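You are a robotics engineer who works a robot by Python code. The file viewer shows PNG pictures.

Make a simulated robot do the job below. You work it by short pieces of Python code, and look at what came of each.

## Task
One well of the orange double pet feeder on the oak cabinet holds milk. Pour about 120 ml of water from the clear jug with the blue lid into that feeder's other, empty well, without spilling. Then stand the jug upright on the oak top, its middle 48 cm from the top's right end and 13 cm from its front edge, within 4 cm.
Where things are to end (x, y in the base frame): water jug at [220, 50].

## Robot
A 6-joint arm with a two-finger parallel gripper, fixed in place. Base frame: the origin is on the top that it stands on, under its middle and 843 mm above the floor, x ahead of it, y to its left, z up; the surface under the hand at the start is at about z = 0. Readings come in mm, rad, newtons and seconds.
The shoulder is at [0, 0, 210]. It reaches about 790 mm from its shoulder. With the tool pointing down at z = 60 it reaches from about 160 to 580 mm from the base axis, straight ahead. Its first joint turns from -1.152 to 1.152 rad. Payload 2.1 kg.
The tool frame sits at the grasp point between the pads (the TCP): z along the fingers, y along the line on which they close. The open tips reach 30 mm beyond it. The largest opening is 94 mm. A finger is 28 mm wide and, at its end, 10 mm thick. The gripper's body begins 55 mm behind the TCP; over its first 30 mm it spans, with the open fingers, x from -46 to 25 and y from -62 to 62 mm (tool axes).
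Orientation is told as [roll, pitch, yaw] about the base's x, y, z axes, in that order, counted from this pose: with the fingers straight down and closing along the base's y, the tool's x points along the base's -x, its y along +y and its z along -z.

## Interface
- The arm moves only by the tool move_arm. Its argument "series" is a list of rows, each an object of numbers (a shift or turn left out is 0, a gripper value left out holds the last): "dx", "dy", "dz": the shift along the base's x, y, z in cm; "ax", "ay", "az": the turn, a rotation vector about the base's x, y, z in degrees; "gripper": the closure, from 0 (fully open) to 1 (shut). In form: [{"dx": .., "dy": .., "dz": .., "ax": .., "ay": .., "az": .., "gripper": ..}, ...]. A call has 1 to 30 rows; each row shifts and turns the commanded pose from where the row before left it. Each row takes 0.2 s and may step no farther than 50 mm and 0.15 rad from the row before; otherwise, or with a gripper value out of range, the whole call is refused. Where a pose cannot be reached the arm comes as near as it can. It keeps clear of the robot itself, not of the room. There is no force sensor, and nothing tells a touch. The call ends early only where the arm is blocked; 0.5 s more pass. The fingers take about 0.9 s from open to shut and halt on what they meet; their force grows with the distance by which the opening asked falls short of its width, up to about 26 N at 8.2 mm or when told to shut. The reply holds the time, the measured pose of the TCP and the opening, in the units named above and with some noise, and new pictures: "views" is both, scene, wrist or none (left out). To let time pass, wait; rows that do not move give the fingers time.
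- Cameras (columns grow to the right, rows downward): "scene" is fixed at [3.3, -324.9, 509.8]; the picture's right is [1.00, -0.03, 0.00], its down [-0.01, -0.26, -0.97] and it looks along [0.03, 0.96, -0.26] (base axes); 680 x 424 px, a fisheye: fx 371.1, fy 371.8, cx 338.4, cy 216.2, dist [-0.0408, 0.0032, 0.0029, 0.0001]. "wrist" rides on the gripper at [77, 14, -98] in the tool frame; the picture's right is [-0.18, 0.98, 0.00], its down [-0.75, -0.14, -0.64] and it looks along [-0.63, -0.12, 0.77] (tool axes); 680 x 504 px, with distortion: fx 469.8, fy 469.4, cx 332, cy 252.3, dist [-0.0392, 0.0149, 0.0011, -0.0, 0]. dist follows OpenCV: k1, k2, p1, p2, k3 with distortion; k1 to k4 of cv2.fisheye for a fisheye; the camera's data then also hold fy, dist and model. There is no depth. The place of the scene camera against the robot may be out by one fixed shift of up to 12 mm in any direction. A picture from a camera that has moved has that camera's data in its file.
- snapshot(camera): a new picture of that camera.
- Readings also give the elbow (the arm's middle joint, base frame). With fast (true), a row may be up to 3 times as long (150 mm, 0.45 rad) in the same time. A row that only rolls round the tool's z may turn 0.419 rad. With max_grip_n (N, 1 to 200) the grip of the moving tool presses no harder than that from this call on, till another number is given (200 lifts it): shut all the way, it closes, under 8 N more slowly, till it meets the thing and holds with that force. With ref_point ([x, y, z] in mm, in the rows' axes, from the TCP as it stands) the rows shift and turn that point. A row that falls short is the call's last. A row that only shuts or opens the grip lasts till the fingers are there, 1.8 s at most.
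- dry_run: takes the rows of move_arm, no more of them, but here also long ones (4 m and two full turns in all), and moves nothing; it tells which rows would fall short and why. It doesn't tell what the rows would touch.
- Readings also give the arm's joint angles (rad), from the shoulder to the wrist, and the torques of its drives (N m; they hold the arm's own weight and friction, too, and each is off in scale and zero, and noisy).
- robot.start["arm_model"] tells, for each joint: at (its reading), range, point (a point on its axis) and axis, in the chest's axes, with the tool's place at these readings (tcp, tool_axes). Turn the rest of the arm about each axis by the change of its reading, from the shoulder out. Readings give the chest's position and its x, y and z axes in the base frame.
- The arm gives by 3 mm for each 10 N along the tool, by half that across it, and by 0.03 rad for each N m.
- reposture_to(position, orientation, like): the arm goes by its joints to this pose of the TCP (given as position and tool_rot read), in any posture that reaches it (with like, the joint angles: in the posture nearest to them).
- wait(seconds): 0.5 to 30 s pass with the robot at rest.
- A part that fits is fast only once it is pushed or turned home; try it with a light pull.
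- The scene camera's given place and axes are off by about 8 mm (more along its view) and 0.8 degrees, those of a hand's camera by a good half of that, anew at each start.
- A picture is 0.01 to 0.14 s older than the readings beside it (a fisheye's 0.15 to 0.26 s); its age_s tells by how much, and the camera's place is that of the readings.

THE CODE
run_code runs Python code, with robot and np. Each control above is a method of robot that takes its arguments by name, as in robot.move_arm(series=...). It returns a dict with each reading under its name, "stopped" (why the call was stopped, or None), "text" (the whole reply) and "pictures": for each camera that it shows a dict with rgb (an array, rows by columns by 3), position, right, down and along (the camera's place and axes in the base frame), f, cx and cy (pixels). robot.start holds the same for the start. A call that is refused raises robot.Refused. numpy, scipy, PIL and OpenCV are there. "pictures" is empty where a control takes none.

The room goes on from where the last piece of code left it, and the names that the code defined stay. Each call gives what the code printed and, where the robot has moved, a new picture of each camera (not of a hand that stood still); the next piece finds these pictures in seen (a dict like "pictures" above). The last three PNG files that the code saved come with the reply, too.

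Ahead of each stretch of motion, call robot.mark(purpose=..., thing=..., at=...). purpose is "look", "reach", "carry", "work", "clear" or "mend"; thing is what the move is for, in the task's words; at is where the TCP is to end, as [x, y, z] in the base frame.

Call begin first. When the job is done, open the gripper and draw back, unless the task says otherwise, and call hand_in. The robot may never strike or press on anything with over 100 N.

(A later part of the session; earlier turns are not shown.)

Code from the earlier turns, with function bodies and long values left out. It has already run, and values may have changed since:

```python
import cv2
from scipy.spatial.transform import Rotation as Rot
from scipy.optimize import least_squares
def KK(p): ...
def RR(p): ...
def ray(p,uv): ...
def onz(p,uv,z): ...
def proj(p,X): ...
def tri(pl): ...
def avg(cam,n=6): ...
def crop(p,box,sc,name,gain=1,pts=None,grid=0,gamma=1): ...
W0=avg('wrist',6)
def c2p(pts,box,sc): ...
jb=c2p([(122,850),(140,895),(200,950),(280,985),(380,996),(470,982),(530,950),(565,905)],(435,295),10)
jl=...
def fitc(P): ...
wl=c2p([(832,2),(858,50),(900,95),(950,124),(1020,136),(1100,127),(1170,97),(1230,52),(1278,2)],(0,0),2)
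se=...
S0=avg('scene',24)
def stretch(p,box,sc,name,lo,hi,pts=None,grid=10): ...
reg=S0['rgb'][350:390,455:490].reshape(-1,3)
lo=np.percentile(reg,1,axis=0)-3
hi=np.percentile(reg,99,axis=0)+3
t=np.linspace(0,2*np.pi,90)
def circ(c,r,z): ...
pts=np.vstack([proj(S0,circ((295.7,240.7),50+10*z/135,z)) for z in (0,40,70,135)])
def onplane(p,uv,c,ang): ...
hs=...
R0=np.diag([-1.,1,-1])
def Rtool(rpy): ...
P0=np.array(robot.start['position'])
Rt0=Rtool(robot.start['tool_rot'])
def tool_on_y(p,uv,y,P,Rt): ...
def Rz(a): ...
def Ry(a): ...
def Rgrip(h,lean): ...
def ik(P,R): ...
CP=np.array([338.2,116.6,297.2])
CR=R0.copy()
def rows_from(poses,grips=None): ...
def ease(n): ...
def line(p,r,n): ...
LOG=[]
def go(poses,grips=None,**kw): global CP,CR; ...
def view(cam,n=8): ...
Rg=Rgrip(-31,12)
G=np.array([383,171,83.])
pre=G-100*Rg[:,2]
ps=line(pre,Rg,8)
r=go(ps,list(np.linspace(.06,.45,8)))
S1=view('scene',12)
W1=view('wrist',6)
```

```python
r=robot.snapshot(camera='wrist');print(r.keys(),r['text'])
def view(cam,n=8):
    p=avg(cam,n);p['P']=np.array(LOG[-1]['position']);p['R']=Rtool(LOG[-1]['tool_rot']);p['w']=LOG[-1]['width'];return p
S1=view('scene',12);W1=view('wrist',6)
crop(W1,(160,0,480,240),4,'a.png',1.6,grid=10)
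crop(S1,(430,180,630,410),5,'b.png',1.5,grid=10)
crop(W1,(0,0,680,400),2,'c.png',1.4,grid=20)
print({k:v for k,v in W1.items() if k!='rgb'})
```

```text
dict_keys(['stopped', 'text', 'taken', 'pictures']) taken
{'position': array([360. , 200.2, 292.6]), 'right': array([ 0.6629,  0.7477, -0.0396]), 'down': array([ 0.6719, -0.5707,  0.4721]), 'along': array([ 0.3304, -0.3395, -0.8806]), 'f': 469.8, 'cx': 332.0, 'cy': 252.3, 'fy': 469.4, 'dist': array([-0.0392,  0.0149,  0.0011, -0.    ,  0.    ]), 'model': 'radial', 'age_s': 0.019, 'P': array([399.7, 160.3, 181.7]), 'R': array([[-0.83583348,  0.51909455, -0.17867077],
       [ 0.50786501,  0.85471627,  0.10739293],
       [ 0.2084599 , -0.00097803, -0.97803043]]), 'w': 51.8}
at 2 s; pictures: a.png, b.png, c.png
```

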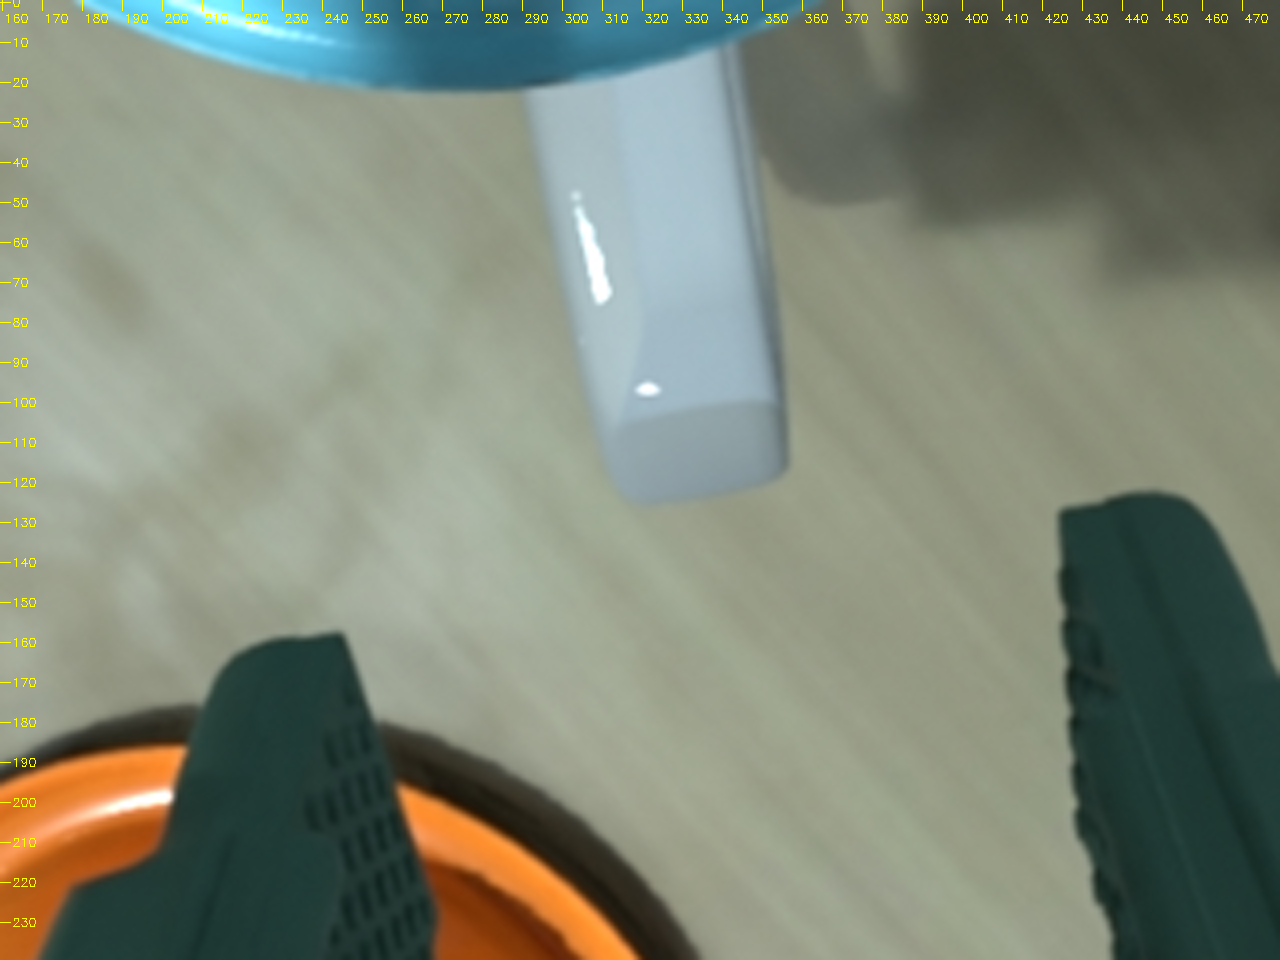

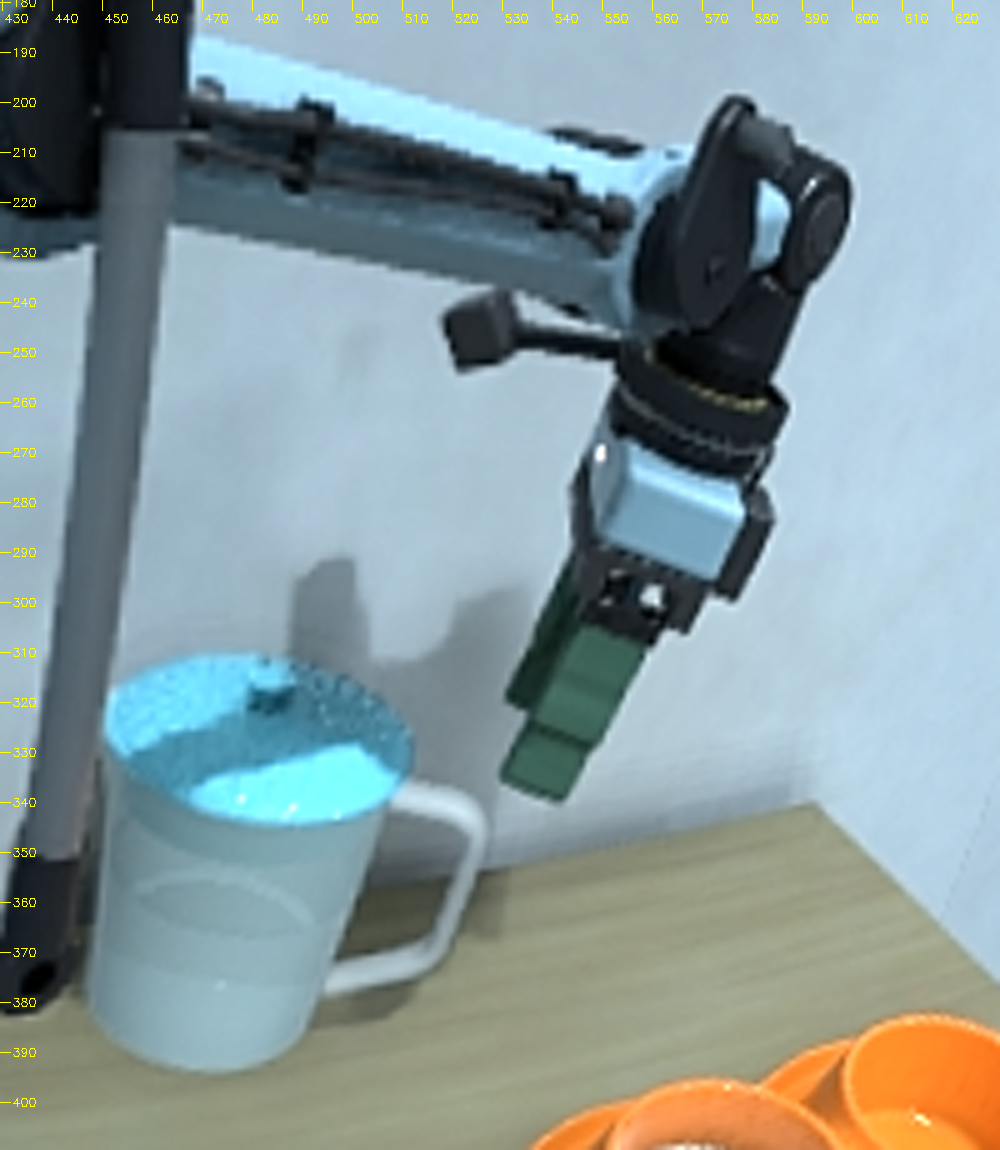

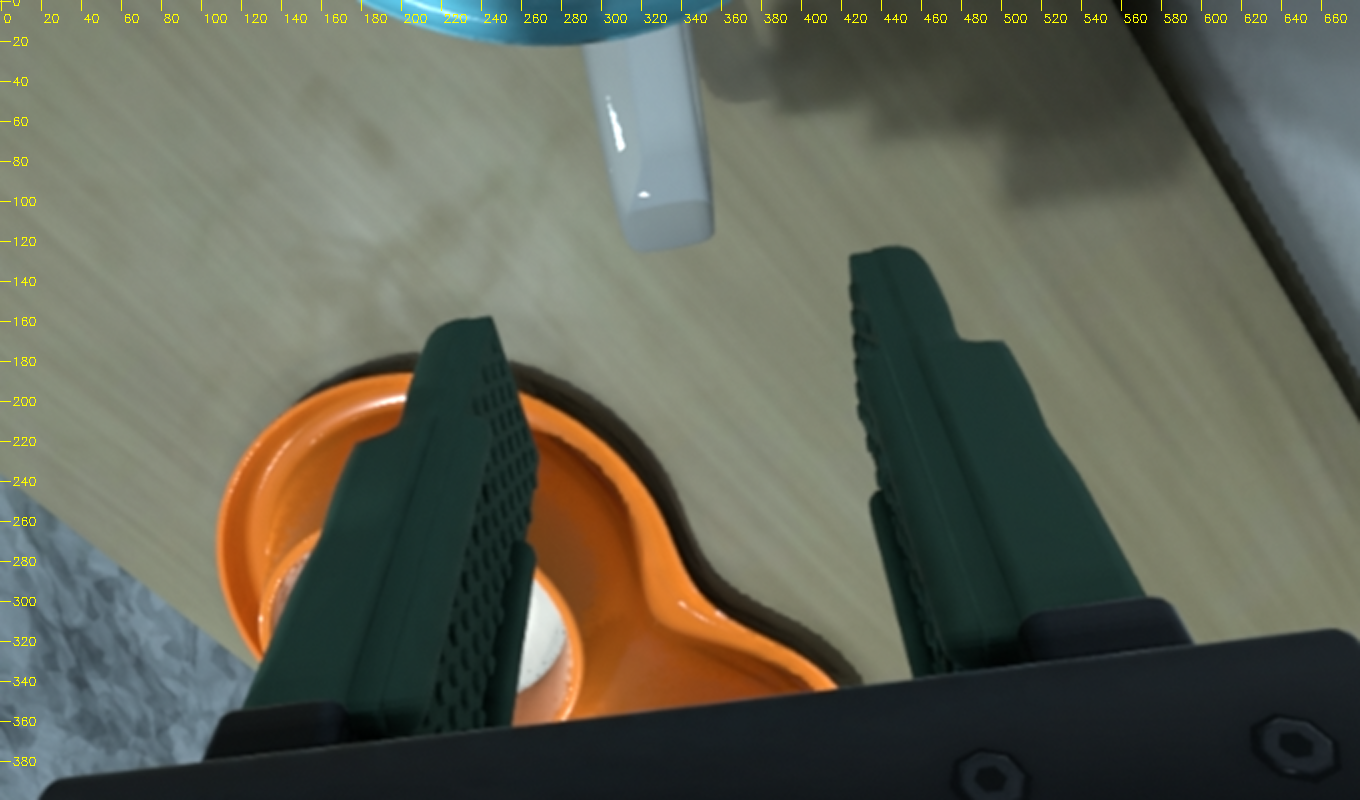

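```python
def corrS(p,x):
    q=dict(p);D=Rot.from_rotvec(np.radians(x[3:6])).as_matrix();q['position']=p['position']+x[:3]
    for k in('right','down','along'): q[k]=D@p[k]
    return q
def corrW(p,x):
    q=dict(p);R=p['R'];D=Rot.from_rotvec(R@np.radians(x[3:6])).as_matrix();q['position']=p['position']+R@x[:3]
    for k in('right','down','along'): q[k]=D@p[k]
    return q
wl0=np.vstack([c2p([(250,5),(320,155),(410,265),(500,345),(600,405),(700,445),(800,470),(920,483),(1050,477),(1180,450)],(380,0),7),wl[-3:]])
wl1=c2p([(85,2),(160,35),(260,67),(360,85),(460,92),(560,87),(660,68),(740,42),(825,3)],(160,0),4)
we=c2p([(338,915),(360,850),(420,795),(510,773),(600,786),(680,826),(738,885),(756,950),(738,1010),(670,1060),(570,1084),(470,1064),(390,1010),(350,960)],(130,40),4)
wm=c2p([(150,470),(175,385),(250,310),(360,282),(460,298),(550,355),(620,440),(650,530),(628,615),(560,680),(440,716),(340,698)],(130,40),4)
sm=c2p([(252,650),(270,595),(330,548),(410,529),(500,544),(575,590),(625,655),(637,710)],(520,330),8)
wm1=c2p([(262,640),(275,580),(310,540),(540,572),(570,610),(582,660),(570,705)],(0,0),2)
names=['jx','jy','lr','lz','br','ex','ey','er','ez','mx','my','mr','yf','yb','xr','e','h','hw','hr','hz','hz2']
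x0=np.r_[np.zeros(12),300,224,62,138,50,548,14,49,65,430,-10,49,-80,290,700,2,-31,8.5,100,118,108]
def res(x,verb=False):
    v=dict(zip(names,x[12:]));s=corrS(S0,x[:6]);w0=corrW(W0,x[6:12]);w1=corrW(W1,x[6:12]);o={}
    o['prior']=np.r_[x[:3]/8,x[3:6]/.6,x[6:9]/3,x[9:12]/.4,(v['yf']+80)/4,(v['xr']-700)/4,(v['e']-2)/1]
    def cr(p,uv,cx,cy,r,z,sg): return (np.linalg.norm(onz(p,uv,z)[:,:2]-[cx,cy],axis=1)-r)/sg
    L=(v['jx'],v['jy'],v['lr'],v['lz'])
    o['lidS']=cr(s,jl[[0,1,9,10,11,12,13,14,15,16,17]],*L,1.5);o['lid0']=cr(w0,wl0,*L,.8);o['lid1']=cr(w1,wl1,*L,.6)
    o['base']=cr(s,jb,v['jx'],v['jy'],v['br'],2,1.5)
    E=(v['ex'],v['ey'],v['er'],v['ez']);M=(v['mx'],v['my'],v['mr'],v['ez'])
    o['eS']=cr(s,se,*E,1.5);o['eW']=cr(w0,we,*E,1.2);o['mS']=cr(s,sm,*M,1.5);o['mW']=cr(w0,wm,*M,1.2);o['mW1']=cr(w1,wm1,*M,1.2)
    a=onz(w0,[(232,338),(525,301),(64,0),(549.5,70)],0);b=onz(s,[(592.3,339.7),(673,420.5),(420,366.5),(120,354.5)],0);c=onz(w1,[(0,241),(125,334),(555,0),(679,211)],0)
    o['edges']=np.r_[a[[0,2],1]-v['yf'],a[[0,1],0]-v['xr'],a[[1,3],1]-v['yb'],b[:2,0]-v['xr'],b[[0,2,3],1]-v['yb'],c[:2,1]-v['yf'],c[2:,1]-v['yb']]/1.5
    def T(p,pts): return p['P']+np.array(pts,float)@p['R'].T
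    g0=47+v['e'];g1=26+v['e']
    o['fW']=np.r_[(proj(w0,T(W0,[(14,g0,30),(-14,g0,30),(14,-g0,30),(-14,-g0,30)]))-[(498.5,114.5),(495.5,197),(179,169.5),(208.5,238)]).ravel(),
                  (proj(w1,T(W1,[(14,g1,30),(14,-g1,30),(-14,-g1,30)]))-[(424,126.5),(245,157.5),(269,228)]).ravel()]/2.5
    o['fS']=np.r_[(proj(s,T(S0,[(14,-g0-10,30),(-14,-g0-10,30),(14,g0,30),(-14,g0,30)]))-[(545.8,303),(560,302),(516,275.7),(529.8,275)]).ravel(),
                  (proj(s,T(S1,[(14,-g1-10,30),(-14,-g1-10,30),(14,g1,30)]))-[(529,335),(541.8,339.7),(530,319)]).ravel()]/1.0
    h=np.radians(v['h']);u=np.array([np.cos(h),np.sin(h)]);n=np.array([-u[1],u[0]]);J=np.array([v['jx'],v['jy']])
    def lat(p,uv,z): return (onz(p,uv,z)[:,:2]-J)@n
    o['hl']=np.r_[lat(w0,c2p([(495,345),(400,520)],(380,0),7),v['hz']-2)+v['hw'],lat(w0,c2p([(668,435),(575,605)],(380,0),7),v['hz'])-v['hw'],
                 lat(w1,c2p([(522,92),(570,300)],(160,0),4),v['hz'])+v['hw'],lat(w1,c2p([(742,45),(775,260)],(160,0),4),v['hz']-2)-v['hw']]/.7
    o['hr']=np.r_[(onz(w0,c2p([(350,728)],(380,0),7),v['hz2'])[:,:2]-J)@u-v['hr'],(onz(w1,c2p([(710,494)],(160,0),4),v['hz2'])[:,:2]-J)@u-v['hr']]/1
    hp=onplane(s,hs,J,h);o['hs']=np.r_[(hp[1,1]-v['hz'])/2,(hp[4,0]+3-v['hr'])/2,(v['hz']-v['hz2']-8)/4]
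    if verb:
        for k in o: print(k,np.round(o[k],1).tolist())
        print(np.round(hp).tolist())
    return np.concatenate(list(o.values()))
sol=least_squares(res,x0,loss='soft_l1');X=sol.x;res(X,True)
print(np.round(X[:12],2),{k:round(a,1) for k,a in zip(names,X[12:])})
V=dict(zip(names,X[12:]))
```

```text
prior [0.4, -3.3, -0.1, 0.7, -0.1, 0.1, -0.7, -0.9, 1.3, -0.1, 0.8, -0.2, -1.4, -0.0, -1.5]
lidS [-0.4, 0.1, 0.6, 0.3, 0.7, 0.8, 0.7, 0.6, -0.2, -1.1, -1.2]
lid0 [-0.3, 0.3, 0.1, 0.1, -0.0, -0.1, -0.1, 0.2, 0.4, 0.6, 0.6, 0.1, -0.1]
lid1 [0.3, 0.1, -0.0, -0.2, -0.3, -0.2, -0.3, -0.4, -0.7]
base [0.1, 0.3, 0.3, 0.4, -0.1, -0.1, -0.3, -0.7]
eS [-0.0, -0.2, -0.3, 0.3, 0.6, 0.2, -0.1, 0.1, 0.2, 0.1, 0.2, 0.6, 0.1, 0.5]
eW [0.2, -0.1, 0.7, 0.5, -0.6, -1.4, -0.6, 0.1, 0.9, -0.2, 0.4, -0.6, -1.7, -0.4]
mS [-0.2, -0.2, -0.0, 0.9, 0.8, -0.5, -0.6, -0.1]
mW [0.6, -0.0, -0.0, -0.3, -0.5, -1.8, -1.5, 0.1, 0.3, -0.4, 0.1, -0.5]
mW1 [0.8, 0.1, 0.4, 0.9, 1.2, 0.6, -0.6]
edges [1.7, -0.1, 0.0, -0.3, 0.0, 0.2, -0.7, 1.6, -0.4, 1.4, 0.0, -2.3, -0.1, -0.3, -0.5]
fW [-0.8, -0.6, -0.8, -0.5, -1.1, -0.8, -0.2, 0.3, 1.1, 0.3, -0.0, 0.1, 0.4, 1.8]
fS [0.9, 0.4, 0.9, -0.5, 0.8, 0.2, 0.3, -0.1, -0.3, 0.8, -0.1, 1.0, 0.4, 0.7]
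hl [0.9, 0.4, -0.6, -0.4, -1.1, -0.3, 0.5, 0.5]
hr [0.1, -0.3]
hs [-0.2, 0.5, 0.1]
[[58.0, 120.0], [74.0, 121.0], [87.0, 121.0], [95.0, 113.0], [97.0, 99.0], [96.0, 74.0], [94.0, 52.0], [87.0, 41.0], [69.0, 32.0], [53.0, 23.0], [-74.0, 135.0], [-1.0, 161.0]]
[  3.2  -26.6   -0.79   0.4   -0.07   0.05  -1.96  -2.61   3.77  -0.03
   0.31  -0.06] {'jx': np.float64(300.6), 'jy': np.float64(219.7), 'lr': np.float64(63.3), 'lz': np.float64(136.4), 'br': np.float64(50.9), 'ex': np.float64(559.3), 'ey': np.float64(7.8), 'er': np.float64(51.3), 'ez': np.float64(48.9), 'mx': np.float64(438.9), 'my': np.float64(10.3), 'mr': np.float64(51.0), 'yf': np.float64(-85.4), 'yb': np.float64(282.1), 'xr': np.float64(699.9), 'e': np.float64(0.5), 'h': np.float64(-31.3), 'hw': np.float64(8.5), 'hr': np.float64(99.5), 'hz': np.float64(121.8), 'hz2': np.float64(113.3)}
at 2 s; pictures: none, as the robot has not moved
```

```python
h=-31.2;Rg=Rgrip(h,12);J0=np.array([V['jx'],V['jy'],0]);G=J0+Rz(h)@np.array([93.2,0,77.]);print(G)
robot.mark(purpose='reach',thing='water jug handle',at=[round(float(v)) for v in G])
r=go(line(G,Rg,7))
W2=view('wrist',4);S2=view('scene',8)
crop(W2,(0,0,680,400),2,'a.png',1.6,grid=20)
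crop(S2,(430,240,630,410),5,'b.png',1.5,grid=10)
```

```text
[380.36687362 171.46682976  77.        ]
t 4.0 stop None pos [379.8, 172.4, 76.8] err [-0.6  0.9 -0.2] [-0.15 -0.14  0.04] w 51.8 q [-0.349, 0.595, 0.0, 2.21, 0.162, 1.702, 0.904] tau [0.82, -10.18, -0.75, -6.29, 0.15, 0.14, 0.03]
at 4 s; pictures: scene, wrist, a.png, b.png
```

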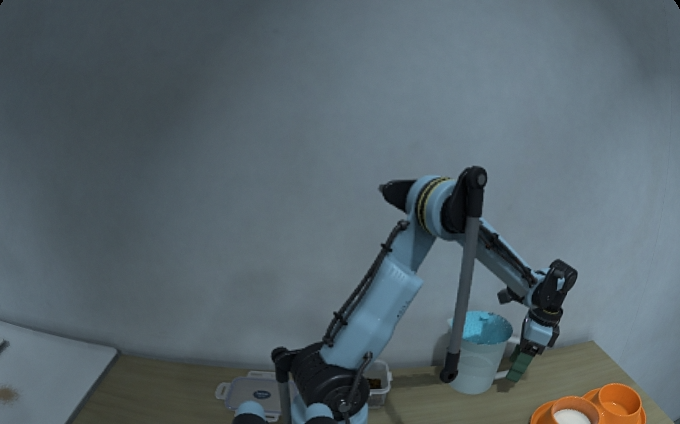

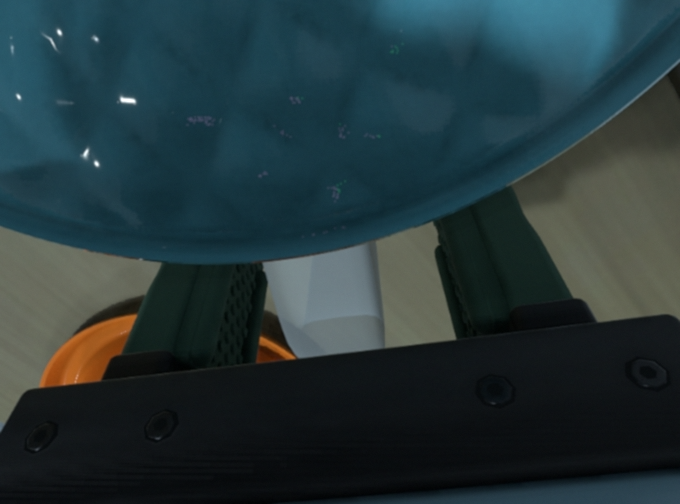

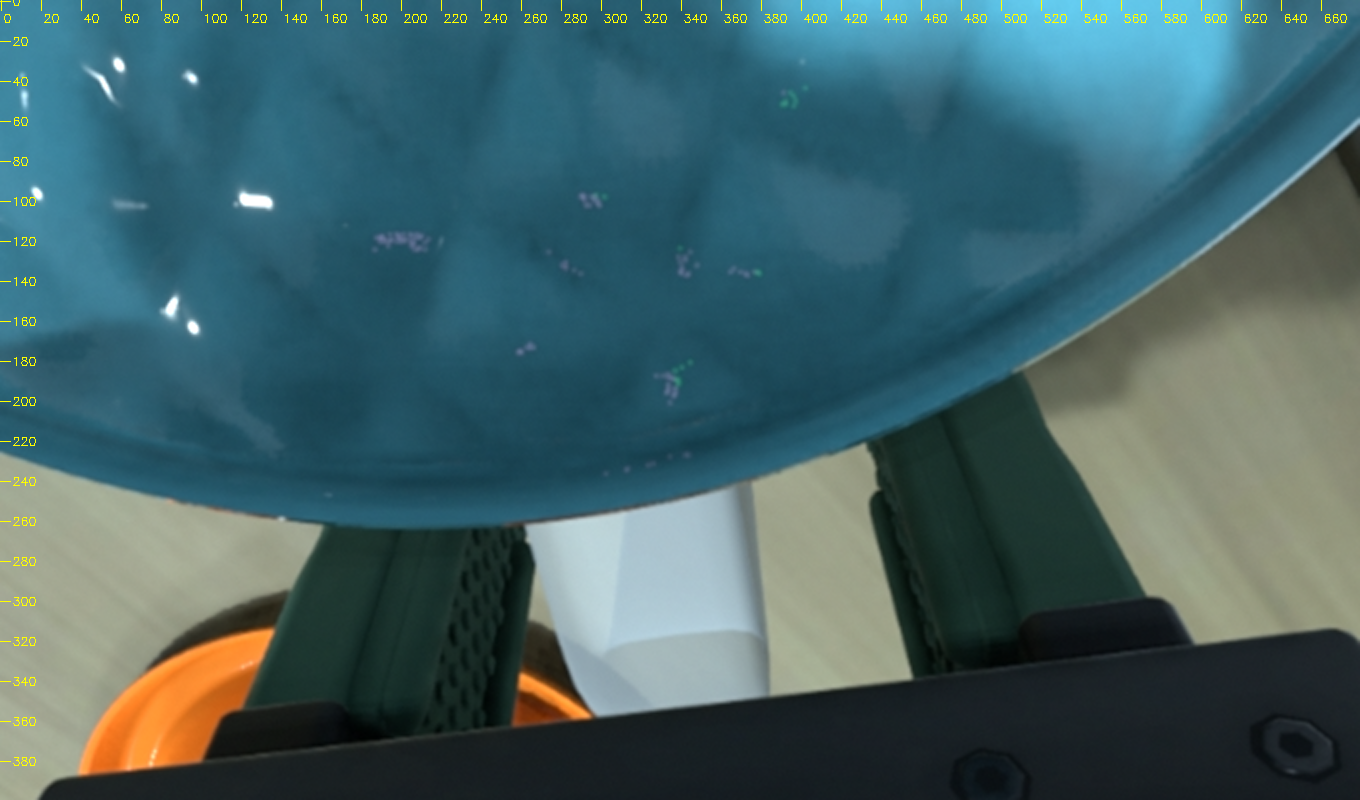

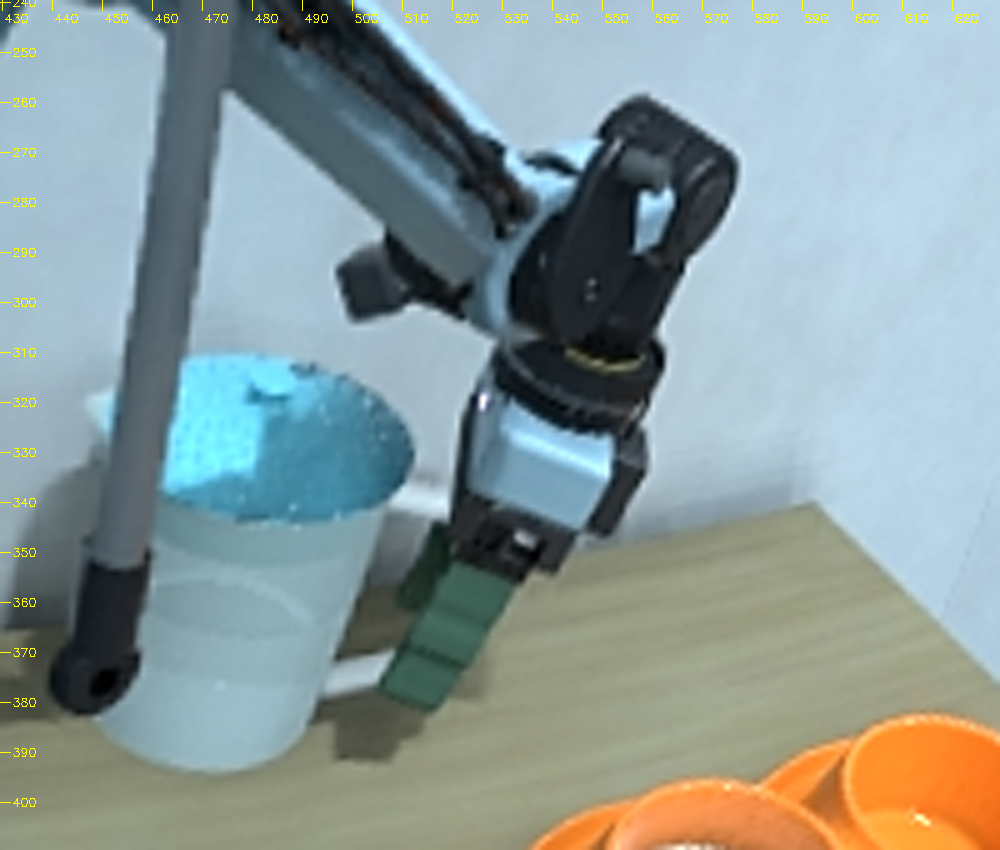

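```python
w2=corrW(W2,X[6:12])
hp=onz(w2,[(263,262),(375,242),(276,312),(382,312)],120);ht=(hp-W2['P'])@W2['R'];print(np.round(ht,1))
wl2=c2p([(0,452),(120,487),(260,517),(400,529),(540,522),(700,492),(860,444),(1020,370),(1180,268),(1340,138)],(0,0),2)
for z in (134,136,138):print(z,fitc(onz(w2,wl2,z)))
off=ht[:,1].mean();print(off)
if abs(off)<2.5:
    robot.mark(purpose='reach',thing='water jug handle',at=[round(float(v)) for v in G])
    r=go([(CP,CR)],[1.0])
    W3=view('wrist',4);S3=view('scene',8)
    crop(W3,(0,0,680,400),2,'a.png',1.6,grid=20)
```

```text
[[ 30.8  -9.2 -37.7]
 [ 31.5   8.2 -37.6]
 [ 21.6  -9.4 -39.6]
 [ 19.1   7.6 -40.2]]
134 [3.001e+02 2.193e+02 6.280e+01 1.000e-01]
136 [3.017e+02 2.189e+02 6.020e+01 1.000e-01]
138 [3.032e+02 2.184e+02 5.760e+01 1.000e-01]
-0.6997532623847267
t 5.0 stop None pos [379.9, 172.3, 76.9] err [-0.5  0.8 -0.1] [-0.09 -0.04  0.04] w 21.1 q [-0.349, 0.595, 0.0, 2.208, 0.162, 1.702, 0.904] tau [0.6, -10.13, -0.75, -6.22, 0.29, 0.23, 0.03]
at 5 s; pictures: scene, wrist, a.png
```

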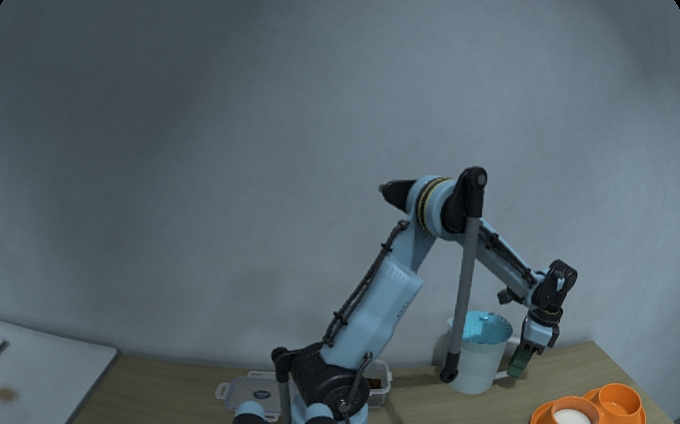

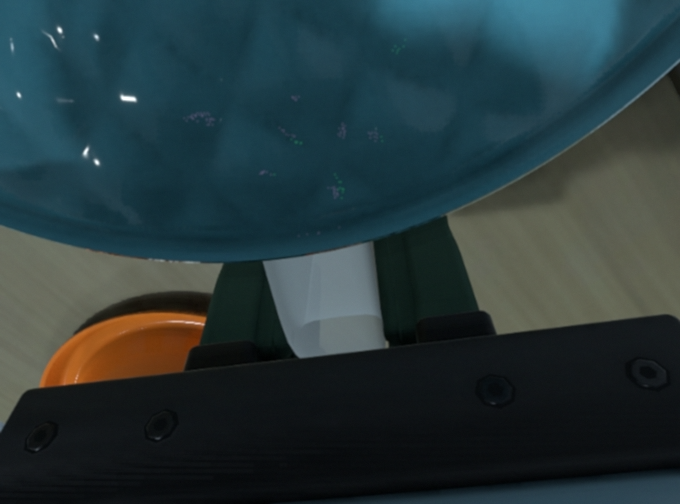

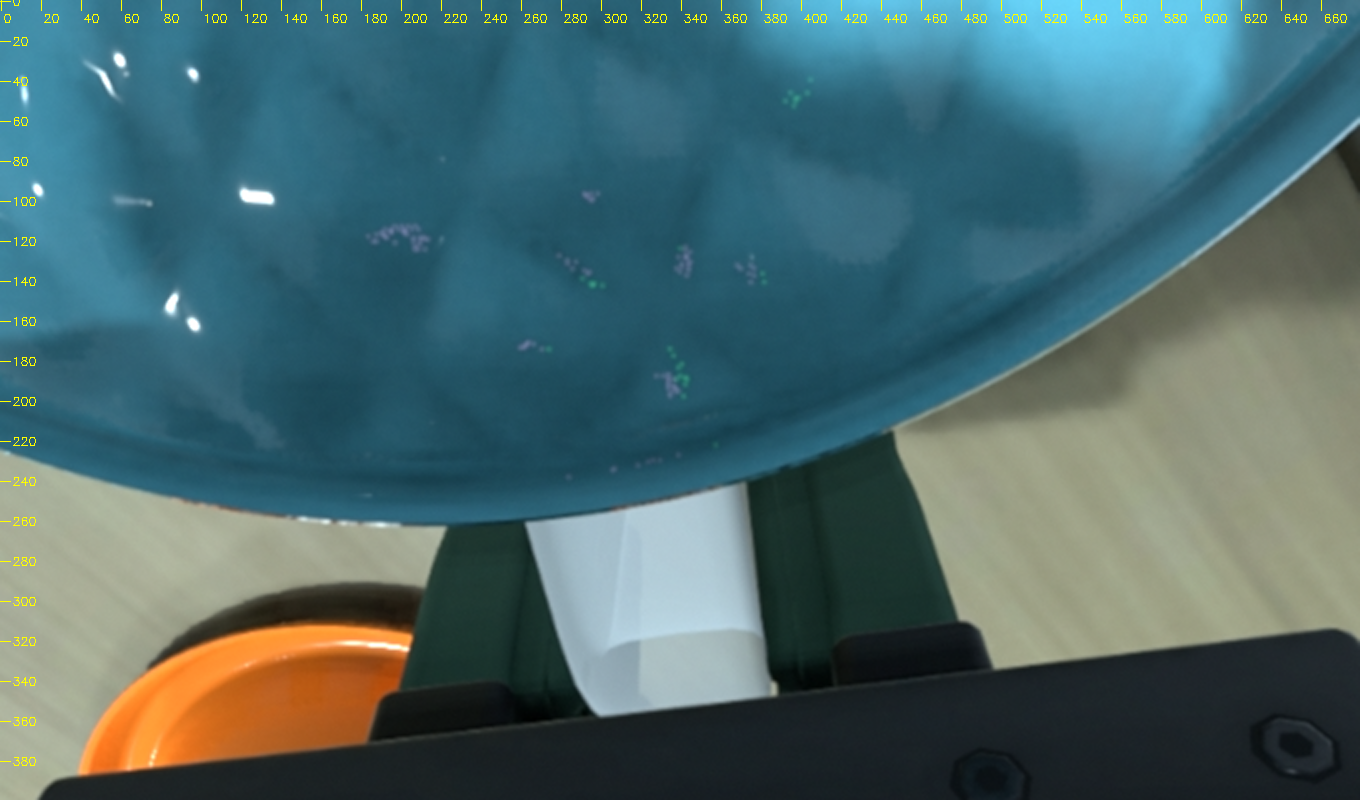

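```python
tgt=G+np.array([0,-10,35.])
robot.mark(purpose='carry',thing='water jug',at=[round(float(v)) for v in tgt])
r=go([(CP,CR)]+line(tgt,Rg,6))
W4=view('wrist',4);S4=view('scene',12)
crop(W4,(0,0,680,400),2,'a.png',1.6,grid=20)
crop(S4,(430,260,580,410),7,'b.png',1.5,grid=10)
```

```text
t 6.8 stop None pos [379.5, 160.3, 111.6] err [-0.9 -1.2 -0.4] [-0.16 -0.27  0.09] w 21.1 q [-0.326, 0.51, 0.0, 2.094, 0.157, 1.702, 0.88] tau [0.45, -10.96, -0.64, -8.1, 0.83, 0.66, 0.05]
at 7 s; pictures: scene, wrist, a.png, b.png
```

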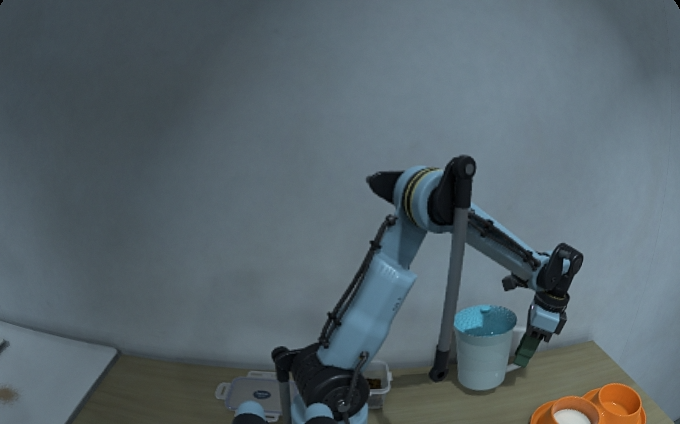

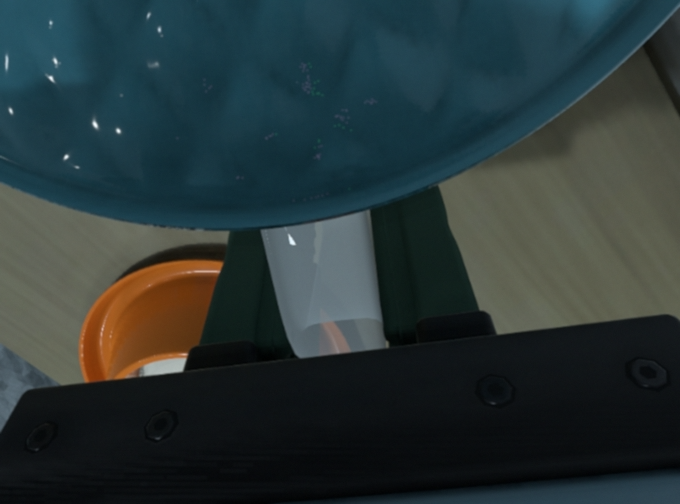

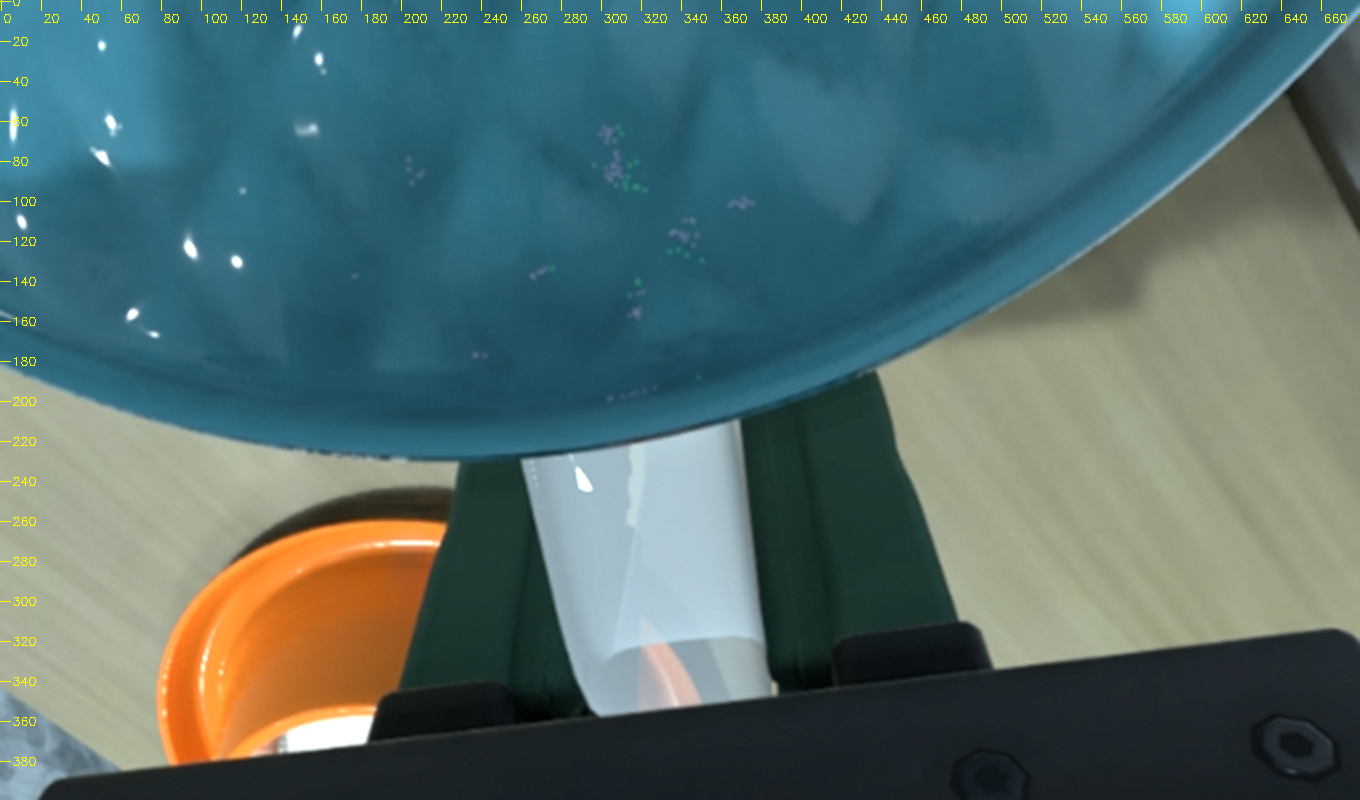

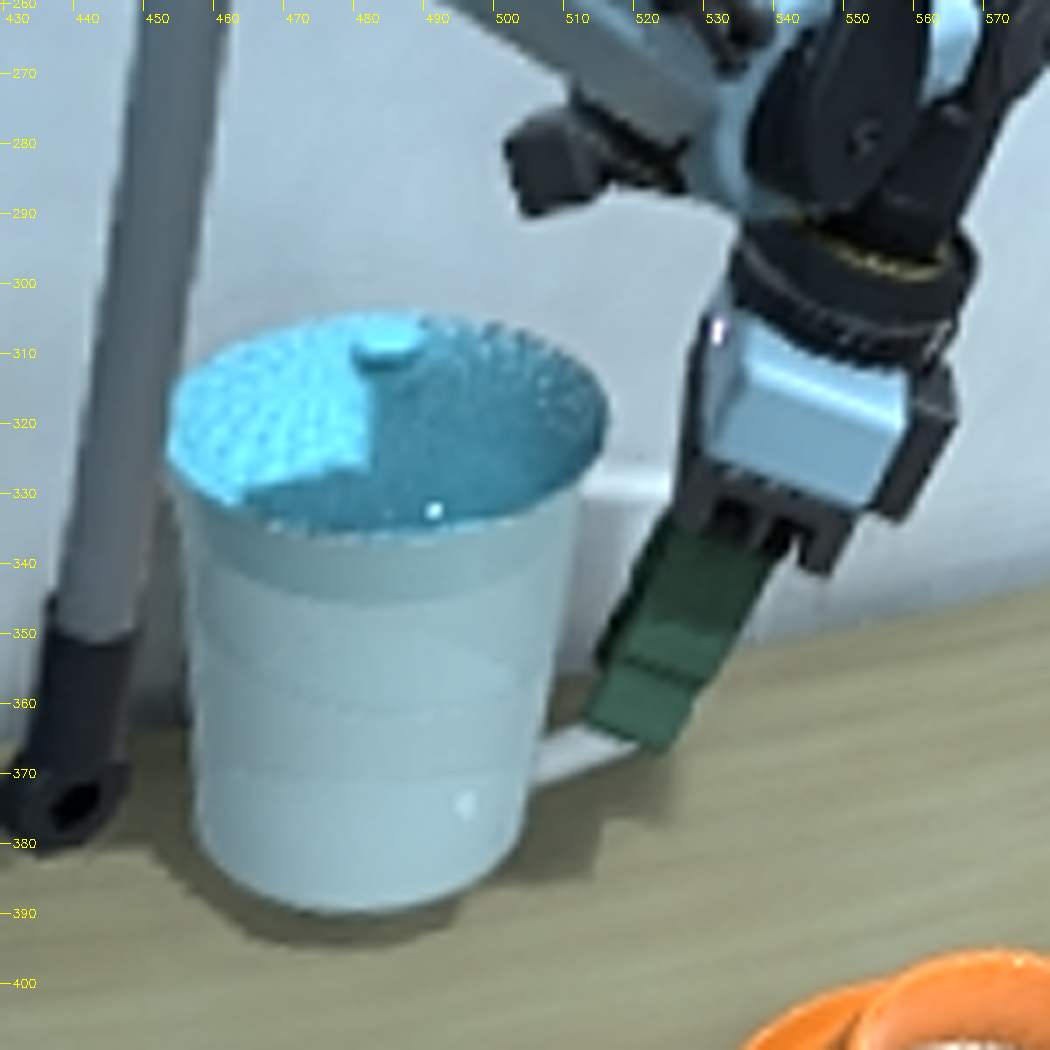

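```python
# jug frame: x toward the handle, z up, origin at the middle of its base
LZ,LR=134.5,62.5
def lid_edge(p):
    a=p['rgb'];b=cv2.GaussianBlur(((a[...,2]-a[...,0])/(a.sum(2)+10)).astype(np.float32),(0,0),1.2);pts=[]
    for u in range(6,675,12):
        col=b[:340,u];m=np.nonzero(col>0.17)[0]
        if len(m)>5 and m[-1]<335 and m[-1]>4:
            i=m[-1];pts.append((u,i+(col[i]-.17)/(col[i]-col[i+1]+1e-9)))
    return np.array(pts)
Rj_t0=W2['R'].T@Rz(h);Pj_t0=W2['R'].T@(np.array([300.4,219.3,0])-W2['P'])
piv=np.array([96.,0,110])
def jug_in_tool(y):
    Rs=Ry(-y[0])@Rot.from_euler('xz',[y[4],y[5]],degrees=True).as_matrix()
    return Pj_t0+Rj_t0@(piv-Rs@piv+np.array([y[1],y[3],y[2]])),Rj_t0@Rs
def jug_pose(y,P,R):
    p,r=jug_in_tool(y);return P+R@p,R@r
def circ_res(p,uv,Pj,Rj,z,r):
    d=ray(p,uv)@Rj;o=(p['position']-Pj)@Rj;Q=o+d*((z-o[2])/d[:,2])[:,None]
    return np.hypot(Q[:,0],Q[:,1])-r
for nm,W in(('2',W2),('3',W3),('4',W4)):
    e=lid_edge(W);w=corrW(W,X[6:12])
    f=lambda y:circ_res(w,e,*jug_pose([y[0],y[1],y[2],y[3],0,0],W['P'],W['R']),LZ,LR)
    so=least_squares(f,np.zeros(4),loss='soft_l1',f_scale=.1);print(nm,len(e),np.round(so.x,2),np.std(so.fun))
s4=corrS(S4,X[:6])
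l4=c2p([(168,430),(180,470),(230,505),(300,528),(380,535),(470,526),(550,495),(597,455),(610,410),(590,368)],(430,260),7)
b4=c2p([(200,845),(225,878),(280,903),(350,912),(420,903),(480,878),(518,835)],(430,260),7)
e=lid_edge(W4);w=corrW(W4,X[6:12])
def f(y):
    Pj,Rj=jug_pose(y,W4['P'],W4['R'])
    return np.r_[circ_res(w,e,Pj,Rj,LZ,LR)/.5,circ_res(s4,l4,Pj,Rj,LZ+1.5,LR+1)/1.5,circ_res(s4,b4,Pj,Rj,2,50.9)/1.5,y[3:]/1]
so=least_squares(f,np.r_[8,np.zeros(5)],loss='soft_l1');Y4=so.x;print(np.round(Y4,2),np.round(so.fun[len(e):],1))
Pj,Rj=jug_pose(Y4,W4['P'],W4['R']);print(Pj,Rj[:,2],(Pj+circ((0,0),50,0)@Rj.T)[:,2].min())
reg=S4['rgb'][345:385,462:503].reshape(-1,3); lo=np.percentile(reg,1,axis=0)-3;hi=np.percentile(reg,99,axis=0)+3
stretch(S4,(440,295,540,400),10,'a.png',lo,hi)
W4b=view('wrist',2);print(np.abs(lid_edge(W4b)[:40,1]-e[:40,1]).mean(), robot.snapshot(camera='wrist')['text'])
```

```text
2 56 [20.67  2.78 19.82  0.95] 0.17789897998145607
3 56 [10.85  1.39 10.6   0.58] 0.18010036202208965
4 56 [7.4  0.32 0.14 3.3 ] 0.16915766834725748
[ 7.56  0.46  0.07  0.59 -0.3  -1.61] [-1.5 -0.3 -0.2  0.2  0.1  0.2 -0.5 -0.5  0.   1.3 -0.2  0.7  0.4  0.
 -0.1  0.1 -0.1  0.6 -0.3 -1.6]
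[315.15975731 201.27640202  23.05596445] [-0.11190531  0.07258456  0.99106442] 16.390193830718246
2.3720566626172515 taken
at 7 s; pictures: a.png
```

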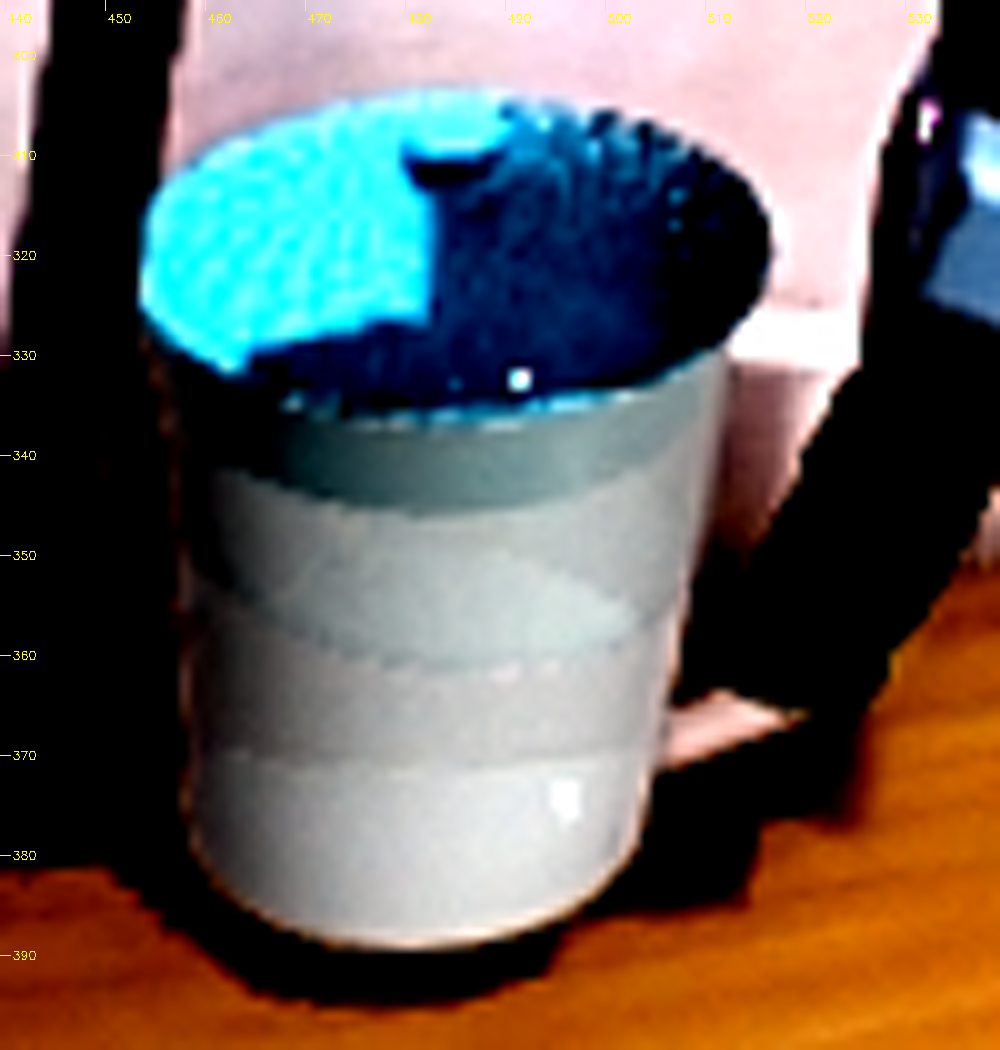

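```python
W4b=view('wrist',4);d=lid_edge(W4b)[:,1]-lid_edge(W4)[:,1];print('creep px',np.median(d))
crop(W0,(200,215,365,325),8,'a.png',1.4,grid=10)
S4m=dict(S4);S4m['rgb']=(S0['rgb']*2+S1['rgb']+S4['rgb'])/4
crop(S4m,(585,372,655,424),18,'b.png',1.3,grid=5)
def orange_out(p,c,angs,r0,r1):
    a=cv2.GaussianBlur(p['rgb'].astype(np.float32),(0,0),.7);m=(a[...,0]-a[...,2])/(a.sum(2)+30);pts=[]
    for an in np.radians(angs):
        rr=np.arange(r0,r1,.25);u=c[0]+rr*np.cos(an);v=c[1]+rr*np.sin(an)
        s=cv2.remap(a[...,0]-a[...,2],u[None].astype(np.float32),v[None].astype(np.float32),cv2.INTER_LINEAR)[0]
        k=np.nonzero(s>50)[0]
        if len(k) and k[-1]<len(rr)-2: pts.append((u[k[-1]],v[k[-1]]))
    return np.array(pts)
tm0=orange_out(W0,(235,135),np.arange(170,361,10),60,115);te0=orange_out(W0,(280,245),np.arange(-20,50,10),40,90)
tm1=np.vstack([orange_out(W1,(205,275),np.arange(150,265,10),60,120),orange_out(W1,(205,275),np.arange(310,361,10),60,140)])
tm4=orange_out(W4,(180,350),np.arange(170,290,10),60,125)
tmS=orange_out(S4m,(565,425),np.arange(185,245,8),20,45);teS=np.vstack([orange_out(S4m,(612,412),np.arange(212,240,6),20,40),orange_out(S4m,(612,412),np.arange(-5,18,5),20,40)])
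w0=corrW(W0,X[6:12]);w1=corrW(W1,X[6:12]);w4=corrW(W4,X[6:12]);s0=corrS(S0,X[:6])
for z in(10,15,20,25,30):print(z,*[fitc(onz(p,u,z)).tolist() for p,u in((w0,tm0),(w1,tm1),(w4,tm4))])
```

```text
creep px 0.010547323152422905
10 [441.0, 8.9, 84.3, 0.1] [439.7, 8.5, 84.0, 0.1] [438.3, 11.0, 83.7, 0.1]
15 [438.7, 10.5, 83.2, 0.1] [438.2, 11.9, 82.5, 0.1] [435.9, 15.6, 81.6, 0.0]
20 [436.4, 12.1, 82.1, 0.1] [436.8, 15.3, 81.0, 0.1] [433.5, 20.1, 79.6, 0.0]
25 [434.1, 13.6, 81.0, 0.1] [435.4, 18.7, 79.5, 0.1] [431.1, 24.7, 77.6, 0.0]
30 [431.7, 15.2, 79.9, 0.1] [433.9, 22.1, 78.0, 0.1] [428.7, 29.2, 75.6, 0.0]
at 7 s; pictures: a.png, b.png
```

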